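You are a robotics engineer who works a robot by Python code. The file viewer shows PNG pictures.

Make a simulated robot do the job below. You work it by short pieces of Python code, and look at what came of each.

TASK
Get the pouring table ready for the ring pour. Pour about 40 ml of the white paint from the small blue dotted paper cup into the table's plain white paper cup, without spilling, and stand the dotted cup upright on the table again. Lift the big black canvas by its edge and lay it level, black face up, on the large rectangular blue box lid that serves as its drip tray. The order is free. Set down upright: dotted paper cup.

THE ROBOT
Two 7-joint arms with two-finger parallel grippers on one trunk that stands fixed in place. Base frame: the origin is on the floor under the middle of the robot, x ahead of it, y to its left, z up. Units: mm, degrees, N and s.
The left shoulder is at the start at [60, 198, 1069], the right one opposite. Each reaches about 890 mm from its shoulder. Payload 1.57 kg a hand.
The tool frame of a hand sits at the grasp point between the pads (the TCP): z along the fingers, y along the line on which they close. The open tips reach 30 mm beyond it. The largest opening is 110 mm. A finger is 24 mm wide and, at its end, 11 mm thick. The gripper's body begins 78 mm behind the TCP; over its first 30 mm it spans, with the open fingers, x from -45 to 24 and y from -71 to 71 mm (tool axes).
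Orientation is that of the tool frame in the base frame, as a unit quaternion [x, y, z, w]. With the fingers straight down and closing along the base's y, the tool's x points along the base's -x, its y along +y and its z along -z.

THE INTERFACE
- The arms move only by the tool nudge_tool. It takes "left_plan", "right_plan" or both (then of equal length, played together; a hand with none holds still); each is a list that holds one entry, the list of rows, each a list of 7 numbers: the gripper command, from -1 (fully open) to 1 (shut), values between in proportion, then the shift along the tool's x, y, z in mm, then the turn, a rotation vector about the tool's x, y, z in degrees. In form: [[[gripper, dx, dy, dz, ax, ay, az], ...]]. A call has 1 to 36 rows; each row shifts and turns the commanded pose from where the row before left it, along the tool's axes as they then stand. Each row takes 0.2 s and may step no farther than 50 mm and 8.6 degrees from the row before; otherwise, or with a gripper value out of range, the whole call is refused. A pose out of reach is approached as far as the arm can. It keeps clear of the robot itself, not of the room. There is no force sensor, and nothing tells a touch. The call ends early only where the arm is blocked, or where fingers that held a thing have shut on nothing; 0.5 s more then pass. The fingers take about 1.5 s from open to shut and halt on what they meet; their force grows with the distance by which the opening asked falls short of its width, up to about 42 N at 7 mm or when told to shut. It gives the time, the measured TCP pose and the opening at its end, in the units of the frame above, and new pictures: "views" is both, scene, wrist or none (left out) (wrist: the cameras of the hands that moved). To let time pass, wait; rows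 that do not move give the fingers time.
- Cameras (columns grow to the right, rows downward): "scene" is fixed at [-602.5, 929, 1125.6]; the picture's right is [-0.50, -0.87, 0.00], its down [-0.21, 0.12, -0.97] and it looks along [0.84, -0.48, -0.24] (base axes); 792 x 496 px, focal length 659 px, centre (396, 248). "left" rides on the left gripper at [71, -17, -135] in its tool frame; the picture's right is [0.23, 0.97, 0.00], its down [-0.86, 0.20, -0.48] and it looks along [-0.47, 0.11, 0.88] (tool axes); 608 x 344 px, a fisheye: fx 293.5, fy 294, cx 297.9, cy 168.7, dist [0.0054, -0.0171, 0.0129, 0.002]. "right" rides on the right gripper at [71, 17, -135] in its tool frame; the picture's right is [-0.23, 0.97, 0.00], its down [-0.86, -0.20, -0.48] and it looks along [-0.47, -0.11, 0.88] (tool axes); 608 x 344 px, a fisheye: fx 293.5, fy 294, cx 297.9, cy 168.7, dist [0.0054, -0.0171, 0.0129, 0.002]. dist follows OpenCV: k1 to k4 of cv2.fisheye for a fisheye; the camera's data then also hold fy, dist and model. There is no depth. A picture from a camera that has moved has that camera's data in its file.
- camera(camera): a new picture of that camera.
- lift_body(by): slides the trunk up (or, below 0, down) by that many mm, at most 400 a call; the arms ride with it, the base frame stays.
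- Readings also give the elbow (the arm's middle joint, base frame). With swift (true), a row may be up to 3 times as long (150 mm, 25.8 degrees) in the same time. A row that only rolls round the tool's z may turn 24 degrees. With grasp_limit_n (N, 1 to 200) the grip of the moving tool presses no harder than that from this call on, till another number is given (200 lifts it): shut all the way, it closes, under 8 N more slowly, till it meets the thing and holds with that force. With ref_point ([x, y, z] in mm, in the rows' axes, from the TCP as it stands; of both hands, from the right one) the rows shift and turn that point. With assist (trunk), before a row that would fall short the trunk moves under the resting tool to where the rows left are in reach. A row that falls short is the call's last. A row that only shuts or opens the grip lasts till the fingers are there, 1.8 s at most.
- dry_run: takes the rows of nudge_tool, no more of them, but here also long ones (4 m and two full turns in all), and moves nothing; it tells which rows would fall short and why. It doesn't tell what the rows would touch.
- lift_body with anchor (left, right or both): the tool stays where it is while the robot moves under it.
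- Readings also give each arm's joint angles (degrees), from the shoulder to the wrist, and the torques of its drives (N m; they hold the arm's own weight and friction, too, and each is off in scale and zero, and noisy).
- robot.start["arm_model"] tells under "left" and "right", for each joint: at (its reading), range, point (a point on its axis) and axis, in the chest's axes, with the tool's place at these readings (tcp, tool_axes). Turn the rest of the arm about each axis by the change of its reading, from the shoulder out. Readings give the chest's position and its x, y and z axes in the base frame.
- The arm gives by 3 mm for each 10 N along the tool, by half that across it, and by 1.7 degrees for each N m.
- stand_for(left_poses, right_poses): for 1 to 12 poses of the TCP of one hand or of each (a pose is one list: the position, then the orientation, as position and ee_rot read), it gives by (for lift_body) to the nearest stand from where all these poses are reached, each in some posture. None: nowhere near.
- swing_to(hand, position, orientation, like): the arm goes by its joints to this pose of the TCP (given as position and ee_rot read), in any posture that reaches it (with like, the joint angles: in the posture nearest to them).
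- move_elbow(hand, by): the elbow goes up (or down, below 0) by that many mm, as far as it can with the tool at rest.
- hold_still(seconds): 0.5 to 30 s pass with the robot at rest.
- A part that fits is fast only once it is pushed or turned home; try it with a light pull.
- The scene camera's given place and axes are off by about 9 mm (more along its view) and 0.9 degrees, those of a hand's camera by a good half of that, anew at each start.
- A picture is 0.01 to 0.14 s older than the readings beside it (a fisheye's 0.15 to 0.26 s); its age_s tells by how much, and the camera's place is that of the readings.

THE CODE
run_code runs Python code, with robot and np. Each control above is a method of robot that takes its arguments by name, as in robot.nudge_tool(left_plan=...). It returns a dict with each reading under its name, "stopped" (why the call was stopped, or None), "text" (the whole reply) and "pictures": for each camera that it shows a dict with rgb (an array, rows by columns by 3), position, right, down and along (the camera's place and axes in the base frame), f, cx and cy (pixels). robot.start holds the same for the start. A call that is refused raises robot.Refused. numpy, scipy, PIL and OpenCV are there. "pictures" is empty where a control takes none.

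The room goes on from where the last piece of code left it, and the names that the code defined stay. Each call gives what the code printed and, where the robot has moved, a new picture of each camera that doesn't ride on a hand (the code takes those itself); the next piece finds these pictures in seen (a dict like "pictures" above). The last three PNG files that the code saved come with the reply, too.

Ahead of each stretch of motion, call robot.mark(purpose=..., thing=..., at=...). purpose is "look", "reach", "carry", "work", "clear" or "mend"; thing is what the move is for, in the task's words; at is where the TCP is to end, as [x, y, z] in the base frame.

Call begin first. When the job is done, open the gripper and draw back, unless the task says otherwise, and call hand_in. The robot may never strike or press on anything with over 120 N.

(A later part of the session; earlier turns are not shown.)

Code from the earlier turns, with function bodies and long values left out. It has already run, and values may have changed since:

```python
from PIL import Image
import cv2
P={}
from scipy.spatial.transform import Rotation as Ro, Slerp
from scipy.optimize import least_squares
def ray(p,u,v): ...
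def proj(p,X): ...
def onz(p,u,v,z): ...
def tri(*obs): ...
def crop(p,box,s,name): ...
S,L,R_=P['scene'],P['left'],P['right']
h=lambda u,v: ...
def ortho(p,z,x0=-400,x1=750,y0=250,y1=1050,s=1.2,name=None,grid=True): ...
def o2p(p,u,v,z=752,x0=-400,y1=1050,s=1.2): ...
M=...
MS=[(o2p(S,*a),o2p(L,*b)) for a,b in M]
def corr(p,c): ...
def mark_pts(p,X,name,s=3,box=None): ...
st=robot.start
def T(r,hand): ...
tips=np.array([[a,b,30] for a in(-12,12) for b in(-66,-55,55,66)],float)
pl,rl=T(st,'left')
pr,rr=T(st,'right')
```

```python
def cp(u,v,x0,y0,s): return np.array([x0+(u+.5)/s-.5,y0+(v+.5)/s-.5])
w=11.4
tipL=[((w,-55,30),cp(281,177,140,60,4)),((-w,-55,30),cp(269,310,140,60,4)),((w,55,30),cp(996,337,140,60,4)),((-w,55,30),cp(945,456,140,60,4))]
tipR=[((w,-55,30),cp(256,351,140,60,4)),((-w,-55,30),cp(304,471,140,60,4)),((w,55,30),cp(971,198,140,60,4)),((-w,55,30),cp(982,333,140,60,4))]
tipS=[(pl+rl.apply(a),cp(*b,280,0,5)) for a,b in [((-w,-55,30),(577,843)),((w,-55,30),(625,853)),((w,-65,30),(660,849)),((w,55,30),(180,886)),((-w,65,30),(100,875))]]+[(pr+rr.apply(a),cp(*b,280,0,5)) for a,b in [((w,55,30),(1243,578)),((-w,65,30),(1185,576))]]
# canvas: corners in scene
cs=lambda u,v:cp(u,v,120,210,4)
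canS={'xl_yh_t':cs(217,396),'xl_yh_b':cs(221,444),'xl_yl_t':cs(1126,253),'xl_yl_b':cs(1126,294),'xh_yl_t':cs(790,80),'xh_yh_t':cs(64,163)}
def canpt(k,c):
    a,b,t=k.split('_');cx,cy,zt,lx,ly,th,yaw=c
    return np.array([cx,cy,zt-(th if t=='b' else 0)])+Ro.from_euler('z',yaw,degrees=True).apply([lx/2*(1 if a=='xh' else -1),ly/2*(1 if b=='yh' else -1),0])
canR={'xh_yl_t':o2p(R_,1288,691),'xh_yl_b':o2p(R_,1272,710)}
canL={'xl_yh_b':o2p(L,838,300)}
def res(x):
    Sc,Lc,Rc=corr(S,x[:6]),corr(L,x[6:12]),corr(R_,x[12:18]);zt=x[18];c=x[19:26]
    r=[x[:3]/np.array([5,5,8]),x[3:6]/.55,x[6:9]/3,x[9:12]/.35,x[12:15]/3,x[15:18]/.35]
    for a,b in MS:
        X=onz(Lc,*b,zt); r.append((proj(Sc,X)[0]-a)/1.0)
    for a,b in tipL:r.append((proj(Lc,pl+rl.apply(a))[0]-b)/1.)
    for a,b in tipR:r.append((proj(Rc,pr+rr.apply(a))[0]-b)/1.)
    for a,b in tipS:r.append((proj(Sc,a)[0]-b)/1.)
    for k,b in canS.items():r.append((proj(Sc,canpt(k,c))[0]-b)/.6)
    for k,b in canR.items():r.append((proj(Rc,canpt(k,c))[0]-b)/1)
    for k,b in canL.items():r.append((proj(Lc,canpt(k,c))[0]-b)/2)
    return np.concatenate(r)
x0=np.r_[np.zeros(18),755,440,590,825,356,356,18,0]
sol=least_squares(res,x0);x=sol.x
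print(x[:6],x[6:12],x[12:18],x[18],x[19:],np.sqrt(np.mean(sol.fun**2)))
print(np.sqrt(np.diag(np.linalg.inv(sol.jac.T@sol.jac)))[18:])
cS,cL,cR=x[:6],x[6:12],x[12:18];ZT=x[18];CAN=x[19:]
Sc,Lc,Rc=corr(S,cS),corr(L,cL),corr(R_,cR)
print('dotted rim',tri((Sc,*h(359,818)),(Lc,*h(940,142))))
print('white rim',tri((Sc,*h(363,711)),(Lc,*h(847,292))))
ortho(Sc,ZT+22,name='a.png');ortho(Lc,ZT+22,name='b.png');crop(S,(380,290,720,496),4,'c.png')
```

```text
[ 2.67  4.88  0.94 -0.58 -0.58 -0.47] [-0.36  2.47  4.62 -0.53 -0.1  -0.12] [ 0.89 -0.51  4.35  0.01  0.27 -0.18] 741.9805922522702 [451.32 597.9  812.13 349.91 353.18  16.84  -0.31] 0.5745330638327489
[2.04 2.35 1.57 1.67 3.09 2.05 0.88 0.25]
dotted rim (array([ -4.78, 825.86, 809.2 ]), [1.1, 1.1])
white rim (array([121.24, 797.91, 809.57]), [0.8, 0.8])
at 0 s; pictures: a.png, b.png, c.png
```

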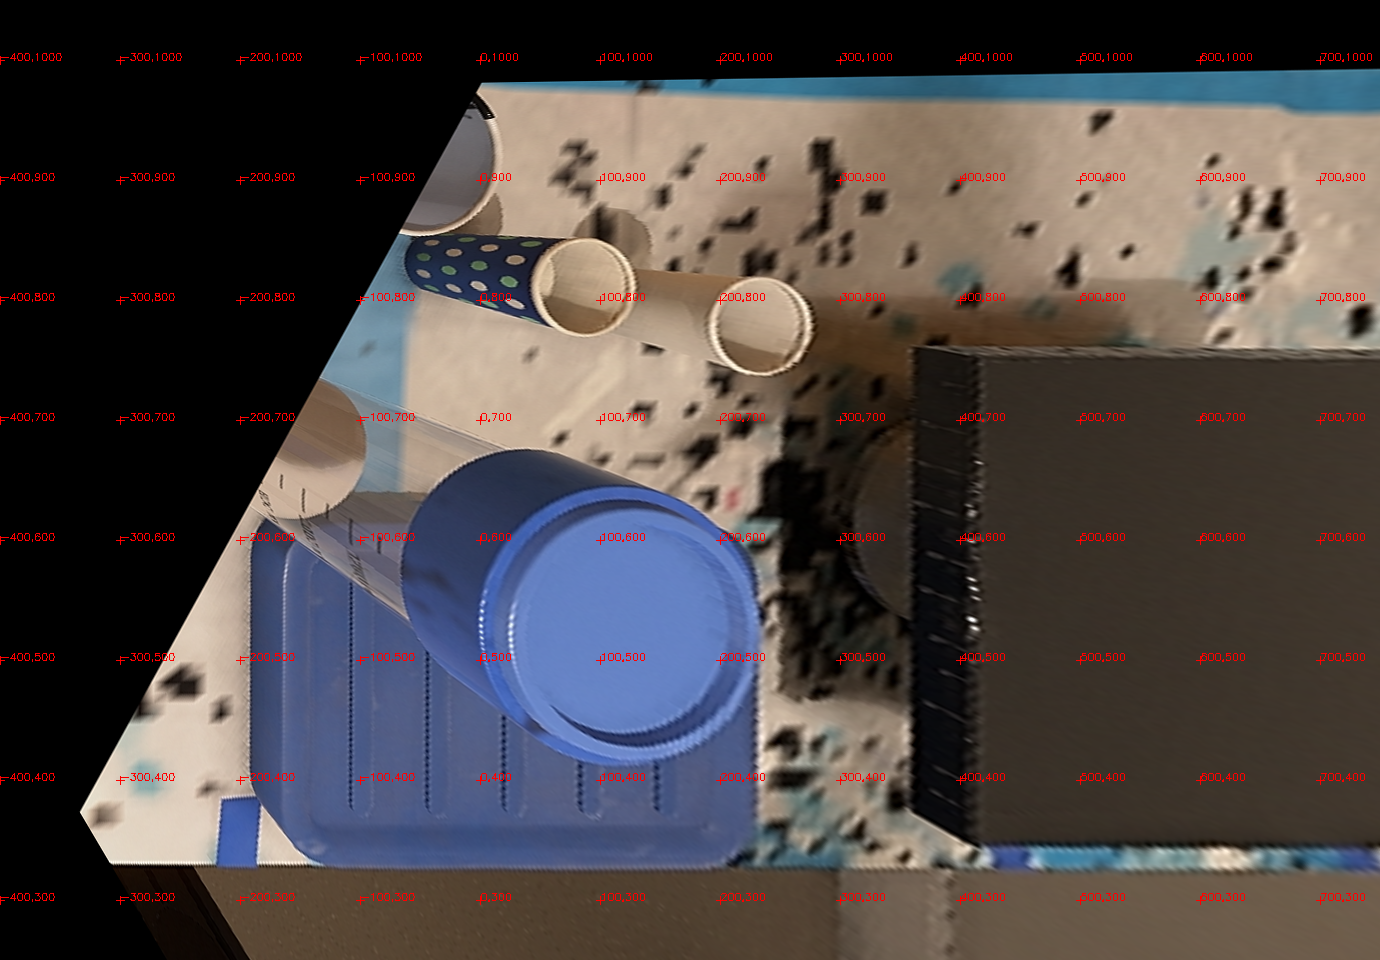

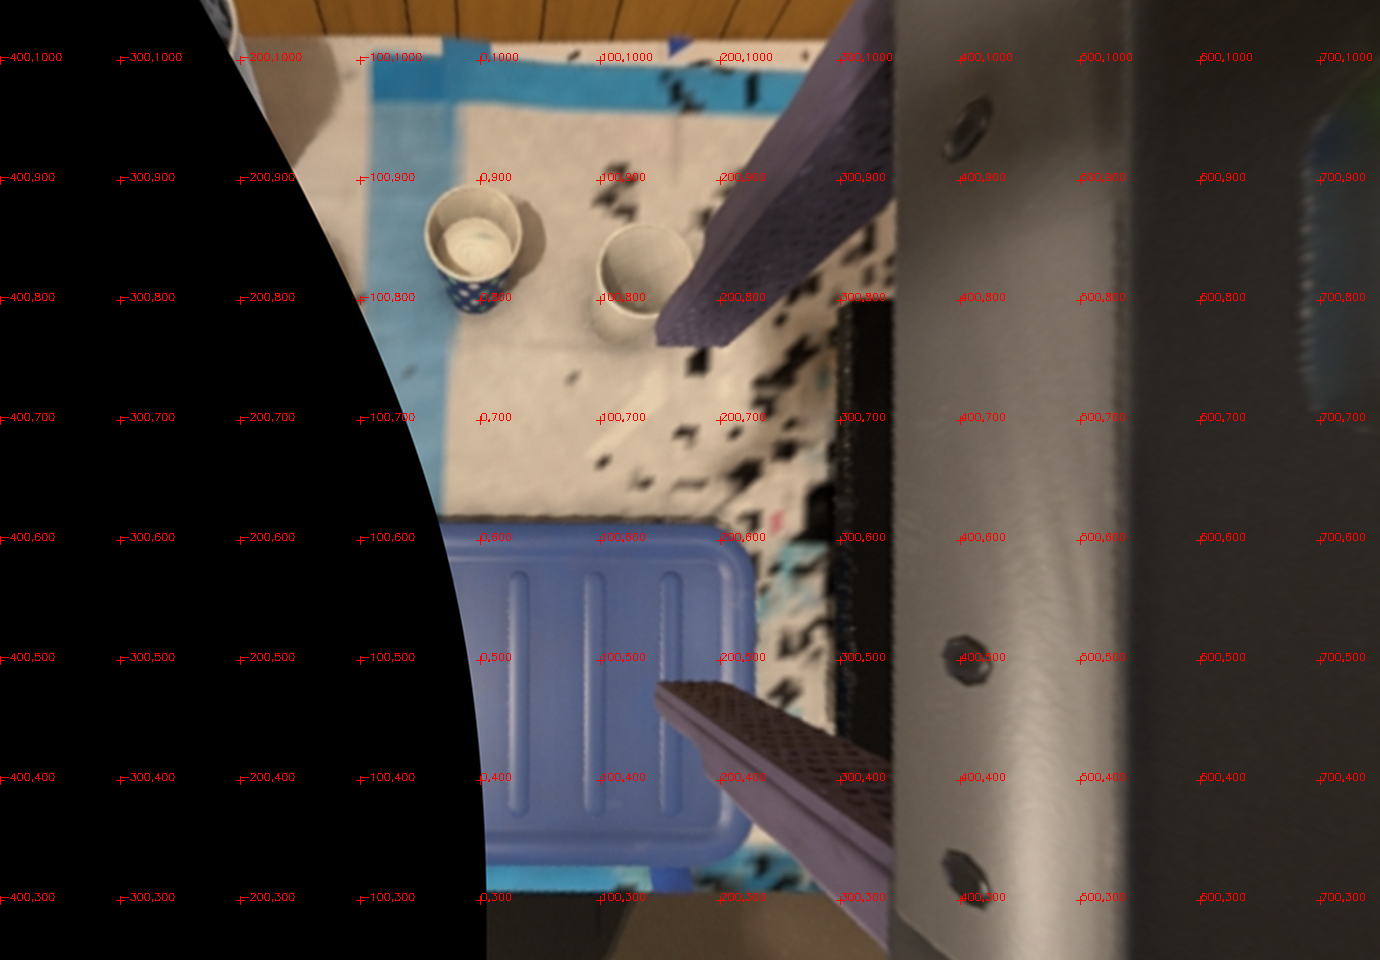

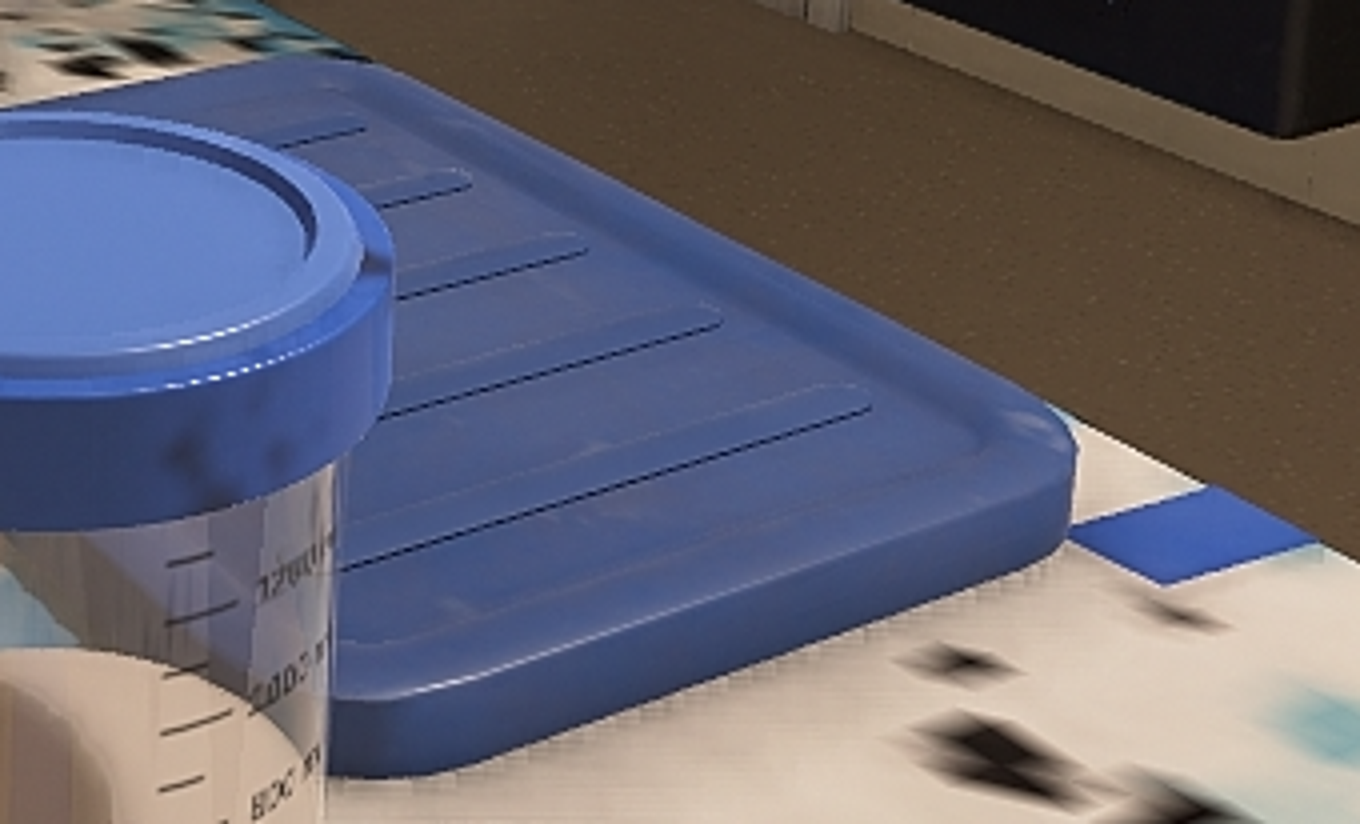

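```python
import time
def Rside(head,pitch,roll):
    # roll 0: tool x up (camera on top); +-90: closing vertically
    hd,pt=np.radians([head,pitch])
    z=np.array([np.cos(hd)*np.cos(pt),np.sin(hd)*np.cos(pt),-np.sin(pt)])
    xx=np.array([np.cos(hd)*np.sin(pt),np.sin(hd)*np.sin(pt),np.cos(pt)])
    return Ro.from_matrix(np.c_[xx,np.cross(z,xx),z])*Ro.from_euler('z',roll,degrees=True)
def pose(p,R): return [float(v) for v in p]+[float(v) for v in R.as_quat()]
t=time.time()
r=robot.stand_for(left_poses=[pose([451,425,803],Rside(90,0,90))]);print(r,time.time()-t)
for hand in ['left','right']:
  for nm,p in [('pick',[451,425,804]),('place',[32,298,773]),('pick+60',[511,425,804]),('place+60',[92,298,773])]:
    for roll in (90,-90):
        out=[]
        for hd in (30,45,60,75,90,105,120,135,150):
            r=robot.stand_for(**{hand+'_poses':[pose(p,Rside(hd,0,roll))]})
            out.append((hd,r.get('by')))
        print(hand,nm,roll,out)
print(time.time()-t)
```

```text
{'stopped': None, 'text': 'by: -200.0', 'by': -200.0, 'pictures': {}} 0.1576378345489502
left pick 90 [(30, 0.0), (45, 0.0), (60, 0.0), (75, -100.0), (90, -200.0), (105, -400.0), (120, None), (135, None), (150, None)]
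left pick -90 [(30, 0.0), (45, 0.0), (60, 0.0), (75, 0.0), (90, 0.0), (105, -400.0), (120, None), (135, None), (150, None)]
left place 90 [(30, None), (45, None), (60, None), (75, None), (90, None), (105, None), (120, None), (135, -500.0), (150, -500.0)]
left place -90 [(30, None), (45, None), (60, None), (75, None), (90, None), (105, None), (120, None), (135, -500.0), (150, -500.0)]
left pick+60 90 [(30, 0.0), (45, 0.0), (60, -100.0), (75, -100.0), (90, -200.0), (105, None), (120, None), (135, None), (150, None)]
left pick+60 -90 [(30, 0.0), (45, 0.0), (60, 0.0), (75, 0.0), (90, 0.0), (105, None), (120, None), (135, None), (150, None)]
left place+60 90 [(30, None), (45, None), (60, None), (75, None), (90, None), (105, -500.0), (120, -500.0), (135, -500.0), (150, -200.0)]
left place+60 -90 [(30, None), (45, None), (60, None), (75, None), (90, None), (105, -500.0), (120, -500.0), (135, -500.0), (150, -200.0)]
right pick 90 [(30, -200.0), (45, -200.0), (60, -100.0), (75, -200.0), (90, -200.0), (105, -200.0), (120, None), (135, None), (150, None)]
right pick -90 [(30, -200.0), (45, -200.0), (60, -100.0), (75, -200.0), (90, -200.0), (105, -200.0), (120, None), (135, None), (150, None)]
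right place 90 [(30, None), (45, None), (60, None), (75, None), (90, None), (105, None), (120, None), (135, None), (150, None)]
right place -90 [(30, None), (45, None), (60, None), (75, None), (90, None), (105, None), (120, None), (135, None), (150, None)]
right pick+60 90 [(30, -200.0), (45, -200.0), (60, -200.0), (75, -200.0), (90, -200.0), (105, None), (120, None), (135, None), (150, None)]
right pick+60 -90 [(30, -200.0), (45, -200.0), (60, -200.0), (75, -200.0), (90, -200.0), (105, None), (120, None), (135, None), (150, None)]
right place+60 90 [(30, None), (45, None), (60, None), (75, None), (90, None), (105, None), (120, None), (135, -400.0), (150, -200.0)]
right place+60 -90 [(30, None), (45, None), (60, None), (75, None), (90, None), (105, None), (120, None), (135, -300.0), (150, -200.0)]
20.006486177444458
at 0 s; pictures: scene
```

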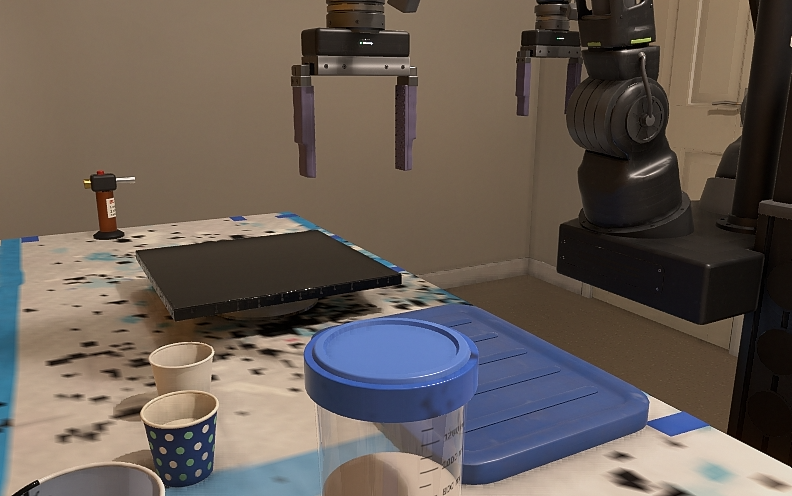

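```python
AM=robot.start['arm_model']
def rotm(a,t):
    K=np.array([[0,-a[2],a[1]],[a[2],0,-a[0]],[-a[1],a[0],0]]);return np.eye(3)+np.sin(t)*K+(1-np.cos(t))*K@K
AMn={h_:{k:np.array(v,float) for k,v in AM[h_].items()} for h_ in AM}
for h_ in AMn: AMn[h_]['axis']/=np.linalg.norm(AMn[h_]['axis'],axis=1)[:,None]
CH=np.array([0.7,1.3,1068.5])
def fk(hand,q,dz=0):
    m=AMn[hand];Rm=np.eye(3);t=CH+[0,0,dz];pts=[];ax=[]
    for i in range(7):
        pts.append(Rm@m['point'][i]+t);ax.append(Rm@m['axis'][i])
        Ri=rotm(m['axis'][i],np.radians(q[i]-m['at'][i]))
        t=t+Rm@(m['point'][i]-Ri@m['point'][i]);Rm=Rm@Ri
    return Rm@m['tcp']+t,Rm@m['tool_axes'].T,np.array(pts),np.array(ax)
def ik(hand,p,R,q0,dz=0,it=60,center=0.0):
    m=AMn[hand];lo,hi=m['range'].T;q=np.clip(np.array(q0,float),lo,hi);Rt=R.as_matrix()
    for k in range(it):
        t,Rm,pts,ax=fk(hand,q,dz)
        e=np.r_[p-t,200*Ro.from_matrix(Rt@Rm.T).as_rotvec()]
        n=np.linalg.norm(e)
        if n<.3 and (center==0 or k>it-10):break
        J=np.r_[np.cross(ax,t-pts).T,200*ax.T]
        if n>120:e*=120/n
        act=np.ones(7)
        for _ in range(2):
            Jw=J*act;Ji=Jw.T@np.linalg.inv(Jw@Jw.T+np.eye(6)*100);dq=np.degrees(Ji@e)
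            act=act*~(((q<=lo+1e-6)&(dq<0))|((q>=hi-1e-6)&(dq>0)))
        if center and k<it-10:
            g=np.exp(-(q-lo)/6)-np.exp(-(hi-q)/6)
            nv=np.linalg.svd(J)[2][-1];dq=dq+nv*np.clip(center*(nv@g)/max(np.abs(g).max(),1e-3),-3,3)
        q=np.clip(q+dq,lo,hi)
    return q,n
rng=np.random.default_rng(0)
def marg(hand,q):
    lo,hi=AMn[hand]['range'].T;return np.minimum(q-lo,hi-q).min()
def iks(hand,p,R,dz=0,n=10):
    lo,hi=AMn[hand]['range'].T;out=[]
    for i in range(n):
        q,e=ik(hand,np.array(p,float),R,rng.uniform(lo,hi),dz,40)
        if e<1:
            q,e=ik(hand,np.array(p,float),R,q,dz,40,4);out.append((marg(hand,q),q))
    return sorted(out,key=lambda a:-a[0])
def ony(p,u,v,y):
    o,d=ray(p,u,v); return o+d*(y-o[1])/d[1]
for Y in (190,210,230): print(Y,[ony(Sc,*h(*a),Y) for a in [(1120,447),(1115,545),(1410,525),(1403,648)]])
print('plat corner',tri((Sc,*h(1115,545)),(Lc,*h(107,168))))
print('table edge',[onz(Sc,*h(*a),ZT) for a in [(1290,783),(1580,935),(940,608),(830,551)]],[onz(Lc,*h(*a),ZT) for a in [(238,5),(227,130),(227,290)]],[onz(Rc,*h(*a),ZT) for a in [(895,100),(897,230)]])
for z in (900,930,950,970): print('jar',z,[onz(Sc,*h(*a),z) for a in [(783,705),(610,712),(957,712)]])
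print('lid -x bottom',[onz(Sc,*cp(*a,380,290,4),ZT) for a in [(500,758),(1020,572)]])
t=time.time()
for hand in ['left','right']:
  for nm,p in [('place',[32,298,773]),('place+80',[112,298,773]),('place+150',[182,298,773])]:
    for hd in (90,105,120,135,150):
        o=iks(hand,p,Rside(hd,0,90),70,8)
        if o: print(hand,nm,hd,round(o[0][0]),o[0][1].round(),fk(hand,o[0][1],70)[2][[3,5]].round().tolist())
print(time.time()-t)
```

```text
190 [array([169.12, 190.  , 891.07]), array([166.96, 190.  , 809.43]), array([-94.32, 190.  , 892.35]), array([-100.62,  190.  ,  811.24])]
210 [array([148.14, 210.  , 897.31]), array([146.04, 210.  , 817.88]), array([-108.16,  210.  ,  898.54]), array([-114.29,  210.  ,  819.64])]
230 [array([127.15, 230.  , 903.54]), array([125.11, 230.  , 826.32]), array([-121.99,  230.  ,  904.74]), array([-127.95,  230.  ,  828.03])]
plat corner (array([132.85, 223.33, 822.96]), [0.6, 0.6])
table edge [array([-104.96,  290.31,  741.98]), array([-289.32,  295.23,  741.98]), array([264.04, 292.8 , 741.98]), array([451.13, 290.63, 741.98])] [array([  9.5 , 294.39, 741.98]), array([114.59, 293.65, 741.98]), array([265.59, 291.08, 741.98])] [array([401.99, 293.24, 741.98]), array([520.41, 287.72, 741.98])]
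jar 900 [array([-164.78,  683.54,  900.  ]), array([-137.35,  748.42,  900.  ]), array([-204.74,  624.82,  900.  ])]
jar 930 [array([-224.51,  716.62,  930.  ]), array([-200.81,  772.68,  930.  ]), array([-259.03,  665.88,  930.  ])]
jar 950 [array([-264.33,  738.67,  950.  ]), array([-243.12,  788.85,  950.  ]), array([-295.23,  693.26,  950.  ])]
jar 970 [array([-304.15,  760.72,  970.  ]), array([-285.42,  805.03,  970.  ]), array([-331.43,  720.63,  970.  ])]
lid -x bottom [array([-167.19,  558.71,  741.98]), array([-167.7 ,  379.39,  741.98])]
left place 90 2 [-88. 116.   5. 118.  -2.  56. -83.] [[64.0, -104.0, 1068.0], [32.0, 55.0, 773.0]]
left place 105 4 [-45. 114.  -4. 118. -31.  62. -62.] [[252.0, -31.0, 1056.0], [95.0, 63.0, 773.0]]
left place 120 0 [ -75.  118.  -16.  118. -159.  -59.   67.] [[135.0, -91.0, 1058.0], [153.0, 87.0, 773.0]]
left place 135 16 [-13. 100. -14. 117. -33.  65. -69.] [[352.0, 115.0, 1075.0], [204.0, 126.0, 773.0]]
left place 150 15 [ -2.  94. -18. 114. -29.  66. -75.] [[365.0, 180.0, 1087.0], [242.0, 176.0, 773.0]]
left place+80 90 5 [-57. 113.  -6. 117. 146. -64. 112.] [[209.0, -66.0, 1072.0], [112.0, 55.0, 773.0]]
left place+80 105 11 [-39. 107. -12. 115. 144. -68. 110.] [[285.0, -8.0, 1083.0], [175.0, 63.0, 773.0]]
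left place+80 120 14 [-36. 104. -19. 112. -24.  67. -84.] [[302.0, 10.0, 1094.0], [233.0, 88.0, 773.0]]
left place+80 135 12 [ -39.  106.  -30.  108.   -2.   67. -104.] [[294.0, 2.0, 1086.0], [284.0, 126.0, 773.0]]
left place+80 150 9 [ -24.  101.  -33.  105.   -3.   72. -104.] [[339.0, 72.0, 1093.0], [322.0, 176.0, 773.0]]
left place+150 90 9 [-53. 109. -15. 114. 142. -67. 104.] [[236.0, -52.0, 1088.0], [182.0, 55.0, 773.0]]
left place+150 120 10 [-42. 105. -29. 104. -16.  71. -99.] [[286.0, -9.0, 1095.0], [303.0, 88.0, 773.0]]
left place+150 135 1 [-21.  97. -25.  99. 157. -80.  87.] [[347.0, 86.0, 1107.0], [354.0, 126.0, 773.0]]
right place 105 4 [-28. 114.  14. 105. 116.  70.  51.] [[291.0, -19.0, 1035.0], [95.0, 63.0, 773.0]]
right place 120 9 [ -32.  109.   11.   99.  -79.  -64. -111.] [[293.0, -8.0, 1064.0], [154.0, 88.0, 773.0]]
right place 135 10 [-35. 108.  10.  89. -98. -63. -91.] [[288.0, 2.0, 1075.0], [204.0, 126.0, 773.0]]
right place 150 7 [ -37.  111.   11.   75. -118.  -68.  -73.] [[276.0, 13.0, 1066.0], [242.0, 177.0, 773.0]]
right place+80 90 3 [-15. 115.  15. 105. 119.  71.  44.] [[313.0, -71.0, 1012.0], [112.0, 55.0, 773.0]]
right place+80 105 9 [-19. 109.  12. 101. 106.  64.  61.] [[323.0, -60.0, 1049.0], [175.0, 63.0, 773.0]]
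right place+80 120 12 [-23. 106.  10.  93. -92. -61. -99.] [[323.0, -49.0, 1068.0], [234.0, 88.0, 773.0]]
right place+80 135 11 [ -26.  107.   10.   81. -112.  -64.  -79.] [[313.0, -33.0, 1068.0], [284.0, 126.0, 773.0]]
right place+80 150 6 [-28. 112.  14.  63.  48.  73. 119.] [[297.0, -21.0, 1045.0], [322.0, 177.0, 773.0]]
right place+150 90 9 [-10. 109.  14. 102. 113.  65.  53.] [[334.0, -100.0, 1031.0], [182.0, 55.0, 773.0]]
right place+150 105 13 [-14. 105.  11.  96.  97.  61.  73.] [[339.0, -86.0, 1060.0], [245.0, 63.0, 773.0]]
right place+150 120 14 [-18. 104.  10.  85.  77.  61.  93.] [[335.0, -73.0, 1068.0], [304.0, 88.0, 773.0]]
right place+150 135 10 [ -20.  108.   12.   69. -123.  -68.  -67.] [[323.0, -58.0, 1054.0], [354.0, 126.0, 773.0]]
right place+150 150 0 [ -21.  118.   21.   46. -147.  -81.  -49.] [[295.0, -40.0, 1012.0], [392.0, 176.0, 773.0]]
7.405028820037842
at 0 s; pictures: none, as the robot has not moved
```

```python
t=time.time()
for hand in ['right','left']:
  for off in (40,70,100):
    for hd in (90,95,100,105):
        s=f'{hand} off{off} hd{hd} '
        o=iks(hand,[32+off,293,773],Rside(hd,-2,90),70,6)
        if o:
            pts=fk(hand,o[0][1],70)[2]
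            s+=f'place m{o[0][0]:.0f} {o[0][1].round()} '
        s+=' pick: '
        for dz in (70,0,-70,-140,-210):
            o=iks(hand,[451+off,427,804],Rside(hd,2,90),dz,5)
            s+=f'{dz}:{o[0][0]:.0f} ' if o else f'{dz}:- '
        print(s)
print(time.time()-t)
```

```text
right off40 hd90  pick: 70:- 0:11 -70:26 -140:33 -210:42 
right off40 hd95 place m1 [-18. 117.  14. 105. 116.  73.  45.]  pick: 70:- 0:4 -70:21 -140:30 -210:39 
right off40 hd100 place m3 [-20. 115.  13. 104. 113.  70.  51.]  pick: 70:- 0:- -70:14 -140:27 -210:10 
right off40 hd105 place m5 [-22. 113.  12. 102. 108.  68.  56.]  pick: 70:- 0:- -70:- -140:- -210:23 
right off70 hd90 place m1 [-14. 117.  14. 105. 117.  73.  44.]  pick: 70:- 0:- -70:19 -140:31 -210:30 
right off70 hd95  pick: 70:- 0:- -70:- -140:5 -210:28 
right off70 hd100 place m6 [ -17.  112.   12.  103.  -71.  -68. -126.]  pick: 70:- 0:- -70:- -140:17 -210:25 
right off70 hd105 place m7 [-18. 111.  12. 101. 104.  65.  60.]  pick: 70:- 0:- -70:- -140:- -210:- 
right off100 hd90  pick: 70:- 0:- -70:- -140:25 -210:33 
right off100 hd95 place m5 [  -9.  113.   14.  103.  -72.  -65. -128.]  pick: 70:- 0:- -70:- -140:- -210:9 
right off100 hd100 place m8 [-14. 110.  12. 101. 106.  65.  58.]  pick: 70:- 0:- -70:- -140:- -210:- 
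right off100 hd105 place m4 [  4. 114.  19.  99.  85.  46.  64.]  pick: 70:- 0:- -70:- -140:- -210:- 
left off40 hd90 place m0 [-101.  118.   -2.  116.   12.   60. -103.]  pick: 70:- 0:22 -70:25 -140:23 -210:30 
left off40 hd95  pick: 70:13 0:- -70:21 -140:23 -210:0 
left off40 hd100  pick: 70:9 0:12 -70:15 -140:20 -210:20 
left off40 hd105 place m7 [-38. 111.  -7. 115. -36.  69. -64.]  pick: 70:4 0:10 -70:11 -140:12 -210:12 
left off70 hd90 place m4 [-56. 114.  -5. 115. -34.  67. -67.]  pick: 70:12 0:17 -70:20 -140:- -210:26 
left off70 hd95  pick: 70:10 0:16 -70:16 -140:23 -210:18 
left off70 hd100 place m7 [-44. 111.  -8. 114. -35.  70. -68.]  pick: 70:5 0:- -70:16 -140:18 -210:16 
left off70 hd105 place m9 [-41. 109. -11. 114. -33.  69. -71.]  pick: 70:- 0:6 -70:8 -140:9 -210:12 
left off100 hd90 place m5 [-56. 113.  -9. 115. 146. -67. 108.]  pick: 70:11 0:17 -70:19 -140:24 -210:- 
left off100 hd95 place m8 [-47. 110. -10. 114. 143. -70. 110.]  pick: 70:5 0:13 -70:14 -140:18 -210:16 
left off100 hd100 place m9 [-45. 109. -12. 113. 146. -70. 106.]  pick: 70:1 0:8 -70:9 -140:12 -210:1 
left off100 hd105 place m10 [-43. 108. -14. 112. -31.  70. -77.]  pick: 70:- 0:0 -70:5 -140:- -210:6 
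17.125922679901123
at 0 s; pictures: none, as the robot has not moved
```

```python
def circ(c,r,z,n=720):
    a=np.linspace(0,2*np.pi,n,endpoint=False);return np.c_[c[0]+r*np.cos(a),c[1]+r*np.sin(a),np.full(n,z)]
def cdist(p,pts3,uv):
    q=proj(p,pts3).astype(np.float32)
    return np.array([cv2.pointPolygonTest(q.reshape(-1,1,2),(float(u),float(v)),True) for u,v in uv])
def rres(p,uv,c,r,z):
    return np.array([np.linalg.norm(onz(p,u,v,z)[:2]-c)-r for u,v in uv])
a6=lambda l:[cp(u,v,110,320,6) for u,v in l]; b6=lambda l:[cp(u,v,380,20,6) for u,v in l]
D_rimS=a6([(181,570),(655,505),(470,421),(370,655),(250,485),(590,440),(560,610),(240,634)])
D_botS=a6([(400,1001),(520,980),(590,937),(350,996)])
D_levS=a6([(320,628),(400,602),(490,589)])
D_rimL=b6([(414,315),(668,300),(548,155),(535,461),(632,200),(452,205),(630,412)])
D_botL=b6([(331,260),(350,200),(345,310)])
D_levL=b6([(589,290),(560,365),(500,402),(575,225)])
W_rimS=a6([(232,233),(629,188),(470,130),(385,292),(300,167),(560,255)])
W_rimL=b6([(280,622),(398,735),(250,897),(133,755),(175,672),(360,838)])
def f(x):
    c=x[:2];return np.r_[rres(Sc,D_rimS,c,x[3],x[2]),rres(Lc,D_rimL,c,x[3],x[2]),rres(Sc,D_botS,c,x[5],x[4]),rres(Lc,D_botL,c,x[5],x[4]),rres(Sc,D_levS,c,x[7],x[6]),rres(Lc,D_levL,c,x[7],x[6]),(x[4]-ZT)/2]
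s=least_squares(f,[-5,826,809,36,742,25,780,30]);print(s.x,s.fun.round(1))
s=least_squares(lambda x:np.r_[rres(Sc,W_rimS,x[:2],x[3],x[2]),rres(Lc,W_rimL,x[:2],x[3],x[2])],[121,798,809,36]);print(s.x,s.fun.round(1))
for hd in (90,100,110):
  for pt in (25,32):
    for q0 in ([85,20,0,110,-140,40,-35],[85,20,0,110,-10,-35,-165]):
        q,e=ik('left',np.array([-5,826,779.]),Rside(hd,pt,0),q0,0)
        axis=np.array([np.cos(np.radians(hd)),np.sin(np.radians(hd)),0])
        sg=1 if q0[5]>0 else -1
        q2,e2=ik('left',np.array([121-sg*52,798-sg*10,860.]),Ro.from_rotvec(axis*sg*np.radians(68))*Rside(hd,pt,0),q,0)
        print(hd,pt,q.round(),round(e),q2.round(),round(e2))
```

```text
[ -4.76 825.81 810.22  36.7  742.26  25.71 783.53  29.5 ] [-0.3 -1.   1.9  1.2  0.1 -0.3  0.7 -0.2 -0.3 -0.4  0.1 -0.3 -0.7 -0.2
 -0.2 -0.2 -0.1 -0.2  0.3  0.2  0.1 -0.2  0.2 -0.5  0.3  0.3 -0.1 -0.3
  0.1  0.1]
[121.56 798.05 811.33  36.56] [-0.9 -0.4  1.1  1.   0.   0.5 -0.  -0.4  0.2 -0.9 -0.1 -0. ]
90 25 [ 129.   47.   47.  103. -164.   42.  -44.] 39 [  98.   39.   26.  112. -148.   81.  -93.] 0
90 25 [  93.   40.   -7.  104.  -11.  -50. -169.] 0 [ 103.   37.   18.  111.  -26.  -64. -114.] 0
90 32 [ 129.   44.   44.  102. -164.   34.  -43.] 24 [  91.   38.   22.  108. -136.   79.  -95.] 0
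90 32 [  93.   37.   -7.  103.  -14.  -39. -167.] 0 [ 109.   37.   22.  109.  -38.  -58. -109.] 0
100 25 [  88.   40.   -4.  103. -164.   48.   -4.] 14 [  54.   40.  -22.  105. -119.   66.  -82.] 0
100 25 [  81.   41.  -15.  104.    7.  -48. -171.] 0 [  91.   35.   10.  113.   -7.  -68. -116.] 0
100 32 [ 129.   46.   46.  103. -164.   43.  -38.] 1 [  83.   40.   17.  101. -123.   81.  -98.] 0
100 32 [  82.   37.  -14.  104.    5.  -37. -171.] 0 [  99.   35.   16.  112.  -19.  -62. -114.] 0
110 25 [  90.   40.    2.  102. -154.   49.  -10.] 0 [  58.   42.  -13.   97. -108.   71.  -92.] 0
110 25 [  66.   44.  -29.  102.   26.  -42. -170.] 0 [  73.   36.   -4.  112.   12.  -69. -115.] 0
110 32 [  91.   37.    2.  102. -151.   39.  -14.] 0 [ 54.  44. -19.  91. -95.  69. -99.] 0
110 32 [  66.   41.  -30.  102.   23.  -32. -170.] 0 [  81.   33.    1.  113.   -0.  -65. -113.] 0
at 0 s; pictures: none, as the robot has not moved
```

```python
for hd,hd2 in ((60,60),(70,70),(70,50),(80,80),(80,60),(80,45)):
  for pt in (32,):
    q,e=ik('left',np.array([-5,826,779.]),Rside(hd,pt,0),[90,35,0,104,-30,-40,-150],0)
    print(hd,hd2,pt,q.round(),round(e))
    for sg in (1,-1):
        axis=np.array([np.cos(np.radians(hd2)),np.sin(np.radians(hd2)),0]);d=sg*np.cross(axis,[0,0,1])
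        q2=q
        for th in (0,25,50,70):
            q2,e2=ik('left',np.array([121,798,865.])-50*d,Ro.from_rotvec(axis*sg*np.radians(th))*Rside(hd2,pt,0),q2,0)
            if th in(0,70):print('    ',sg,th,q2.round(),round(e2))
```

```text
60 60 32 [ 106.   43.   -5.   90.  -66.  -50. -144.] 0
     1 0 [  99.   26.   -3.  102.  -63.  -41. -143.] 0
     1 70 [  28.   92.  -88.  113.   16.  -51. -172.] 0
     -1 0 [  91.   20.    1.  116.  -43.  -38. -161.] 0
     -1 70 [112.  41.  14.  93. -83. -70. -81.] 0
70 70 32 [ 101.   40.   -7.   96.  -51.  -46. -150.] 0
     1 0 [  94.   23.   -5.  109.  -45.  -37. -153.] 0
     1 70 [  23.   93.  -89.  113.   19.  -36. -172.] 0
     -1 0 [  82.   19.   -3.  117.  -21.  -35. -171.] 0
     -1 70 [112.  38.  16. 101. -69. -65. -89.] 0
70 50 32 [ 101.   40.   -7.   96.  -51.  -46. -150.] 0
     1 0 [  99.   30.   -5.   94.  -78.  -48. -135.] 0
     1 70 [  34.   91.  -88.  110.   12.  -65. -172.] 0
     -1 0 [  92.   21.   -3.  113.  -62.  -44. -151.] 0
     -1 70 [107.  45.   5.  83. -90. -79. -74.] 0
80 80 32 [  96.   38.   -8.  101.  -33.  -42. -157.] 0
     1 0 [  87.   21.   -8.  114.  -23.  -34. -164.] 0
     1 70 [  19.   96.  -91.  110.   23.  -20. -172.] 0
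     -1 0 [  56.   22.  -26.  116.   -3.  -34. -172.] 0
     -1 70 [ 94.  35.  -2. 107. -49. -69. -91.] 0
80 60 32 [  96.   38.   -8.  101.  -33.  -42. -157.] 0
     1 0 [  97.   26.   -4.  102.  -63.  -42. -143.] 0
     1 70 [  28.   92.  -88.  113.   16.  -51. -172.] 0
     -1 0 [  87.   20.   -4.  116.  -43.  -39. -159.] 0
     -1 70 [109.  41.   9.  93. -81. -72. -80.] 0
80 45 32 [  96.   38.   -8.  101.  -33.  -42. -157.] 0
     1 0 [ 102.   32.   -3.   89.  -85.  -51. -132.] 0
     1 70 [  38.   91.  -89.  108.   11.  -71. -172.] 0
     -1 0 [  94.   22.   -4.  110.  -71.  -47. -147.] 0
     -1 70 [110.  47.   9.  78. -98. -81. -71.] 0
at 0 s; pictures: none, as the robot has not moved
```

```python
for hd,hd2,q0 in ((75,60,0),(75,45,0),(75,30,0),(75,15,0),(110,115,1)):
  for pt in (22,28):
    q,e=ik('left',np.array([-5,826,779.]),Rside(hd,pt,0),[[90,35,0,104,-30,-40,-150],[90,37,2,102,-151,39,-14]][q0],0)
    print(hd,hd2,pt,q.round(),round(e))
    d=np.array([np.cos(np.radians(hd2)),np.sin(np.radians(hd2)),0])
    for th in (10,20,30,40,50,58):
        q,e2=ik('left',np.array([121,798,845.])-56*d,Rside(hd2,pt+th,0),q,0)
        if th in(30,50,58):print('    ',th,q.round(),round(e2))
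```

```text
75 60 22 [  99.   44.   -8.   99.  -34.  -58. -160.] 0
     30 [  90.   16.   -7.  111.  -89.  -24. -117.] 0
     50 [  74.   20.  -21.   95. -149.  -33.  -54.] 0
     58 [  69.   24.  -25.   87. -158.  -43.  -44.] 0
75 60 28 [  99.   41.   -8.   99.  -39.  -50. -157.] 0
     30 [  88.   16.   -7.  107. -113.  -22.  -93.] 0
     50 [  72.   23.  -23.   90. -157.  -40.  -45.] 0
     58 [  69.   28.  -25.   81. -163.  -51.  -38.] 0
75 45 22 [  99.   44.   -8.   99.  -34.  -58. -160.] 0
     30 [  87.   22.  -16.  101. -103.  -40. -117.] 0
     50 [  73.   24.  -27.   89. -140.  -43.  -76.] 0
     58 [  69.   28.  -31.   83. -150.  -49.  -65.] 0
75 45 28 [  99.   41.   -8.   99.  -39.  -50. -157.] 0
     30 [  87.   21.  -15.   99. -116.  -37. -103.] 0
     50 [  72.   26.  -26.   85. -150.  -47.  -66.] 0
     58 [  69.   30.  -30.   77. -157.  -54.  -57.] 0
75 30 22 [  99.   44.   -8.   99.  -34.  -58. -160.] 0
     30 [  89.   29.  -20.   88. -111.  -55. -119.] 0
     50 [  75.   30.  -29.   81. -136.  -53.  -92.] 0
     58 [  70.   32.  -33.   76. -145.  -56.  -82.] 0
75 30 28 [  99.   41.   -8.   99.  -39.  -50. -157.] 0
     30 [  89.   28.  -17.   87. -121.  -51. -110.] 0
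     50 [  75.   30.  -27.   77. -147.  -54.  -83.] 0
     58 [  71.   34.  -31.   72. -155.  -58.  -74.] 0
75 15 22 [  99.   44.   -8.   99.  -34.  -58. -160.] 0
     30 [  92.   38.  -21.   71. -117.  -69. -121.] 0
     50 [  79.   36.  -30.   70. -136.  -63. -104.] 0
     58 [  73.   37.  -34.   67. -143.  -63.  -97.] 0
75 15 28 [  99.   41.   -8.   99.  -39.  -50. -157.] 0
     30 [  92.   36.  -17.   71. -126.  -65. -115.] 0
     50 [  78.   35.  -27.   68. -146.  -61.  -97.] 0
     58 [  73.   37.  -31.   65. -153.  -63.  -89.] 0
110 115 22 [  90.   42.    2.  102. -155.   54.   -9.] 0
     30 [ 80.  19.  12. 107. -87.  35. -63.] 0
     50 [  93.   22.   21.   93.  -41.   39. -112.] 0
     58 [  97.   26.   26.   86.  -31.   47. -124.] 0
110 115 28 [  91.   39.    2.  102. -153.   45.  -11.] 0
     30 [ 79.  19.   9. 104. -70.  32. -80.] 0
     50 [  93.   24.   21.   88.  -30.   44. -123.] 0
     58 [  97.   29.   24.   79.  -23.   53. -131.] 0
at 0 s; pictures: none, as the robot has not moved
```

```python
Rg=Rside(75,25,0);pg=np.array([-4.8,825.8,780.])
ppre=pg+Rg.apply([0,0,-80])+[0,0,12]
qpre,e=ik('left',ppre,Rg,[99,42,-8,99,-36,-54,-158]);print(qpre,e)
q0=np.array(st['left_joint angles'])
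path=np.array([fk('left',q0+(qpre-q0)*s)[0] for s in np.linspace(0,1,9)]);print(path.round())
assert path[:,2].min()>815 and path[:,0].min()>-90
def show(r,hand='left'):
    print(r['stopped'],'t',r['time'],np.array(r[hand+'_position']),'w',r[hand+'_width'],np.array(r[hand+'_joint angles']),'tq',r[hand+'_joint torques'])
    Rm=Ro.from_quat(r[hand+'_ee_rot']).as_matrix();print(' head',np.degrees(np.arctan2(Rm[1,2],Rm[0,2])).round(1),'pitch',np.degrees(-np.arcsin(Rm[2,2])).round(1),'x',Rm[:,0].round(3).tolist(),'y',Rm[:,1].round(3).tolist())
robot.mark(purpose='reach',thing='small blue dotted paper cup',at=pg.tolist())
r=robot.swing_to(hand='left',position=ppre.tolist(),orientation=Rg.as_quat().tolist(),like=qpre.tolist());show(r)
def snap(c):
    return robot.camera(camera=c)['pictures'][c]
L1=snap('left');S1=snap('scene');r1=r
crop(L1,(0,0,608,344),2,'a.png')
```

```text
[ 101.47   30.64  -10.56  117.07  -40.25  -61.09 -160.25] 0.21430582037387813
[[  69.  597. 1045.]
 [  33.  652. 1000.]
 [  -0.  698.  963.]
 [ -27.  735.  931.]
 [ -44.  763.  903.]
 [ -51.  779.  878.]
 [ -49.  783.  855.]
 [ -39.  775.  837.]
 [ -24.  756.  826.]]
None t 3.8 [-22.7 757.6 826.7] w 110.3 [  98.    30.4  -14.4  117.4  -39.7  -61.7 -158.8] tq [1.23, -15.81, -1.15, -3.42, 0.24, -0.98, -0.02]
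 head 75.2 pitch 25.3 x [0.111, 0.412, 0.904] y [0.967, -0.256, -0.001]
at 4 s; pictures: scene, a.png
```

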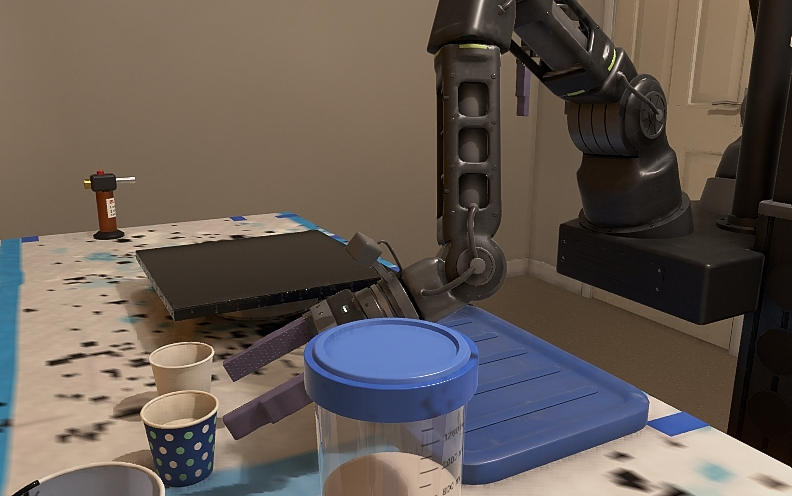

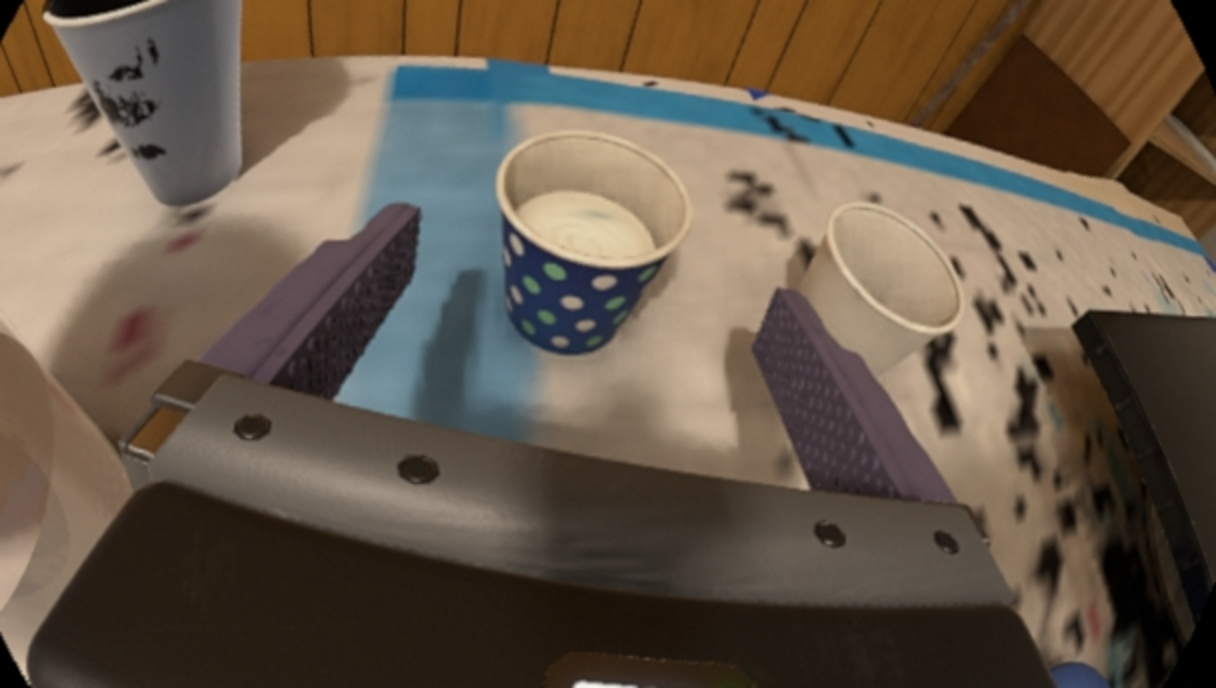

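```python
def overlay(p,curves,box,s,name,pts=None):
    im=np.array(Image.fromarray(p['rgb']).crop(box).resize(((box[2]-box[0])*s,(box[3]-box[1])*s),Image.BICUBIC))
    for X in curves:
        for u,v in proj(p,X):
            cv2.circle(im,(int(round((u-box[0]+.5)*s-.5)),int(round((v-box[1]+.5)*s-.5))),2,(255,0,0),-1)
    Image.fromarray(im).save(name)
L1c=corr(L1,cL)
cD=np.array([-4.76,825.8]);cW=np.array([121.56,798.05])
overlay(L1c,[circ(cD,36.7,810.2,24),circ(cD,25.7,742.3,24),circ(cD,29.5,783.5,24)],(235,55,360,185),8,'a.png')
overlay(L1c,[circ(cW,36.6,811,24),circ(cW,25.7,742.3,24),np.array([canpt(k,CAN) for k in ('xl_yh_t','xl_yh_b')])],(350,70,608,230),6,'b.png')
p1,R1=T(r1,'left')
overlay(corr(S1,cS),[p1+R1.apply(tips*[.95,1,1])],(200,330,300,450),8,'c.png')
```

```text
at 4 s; pictures: a.png, b.png, c.png
```

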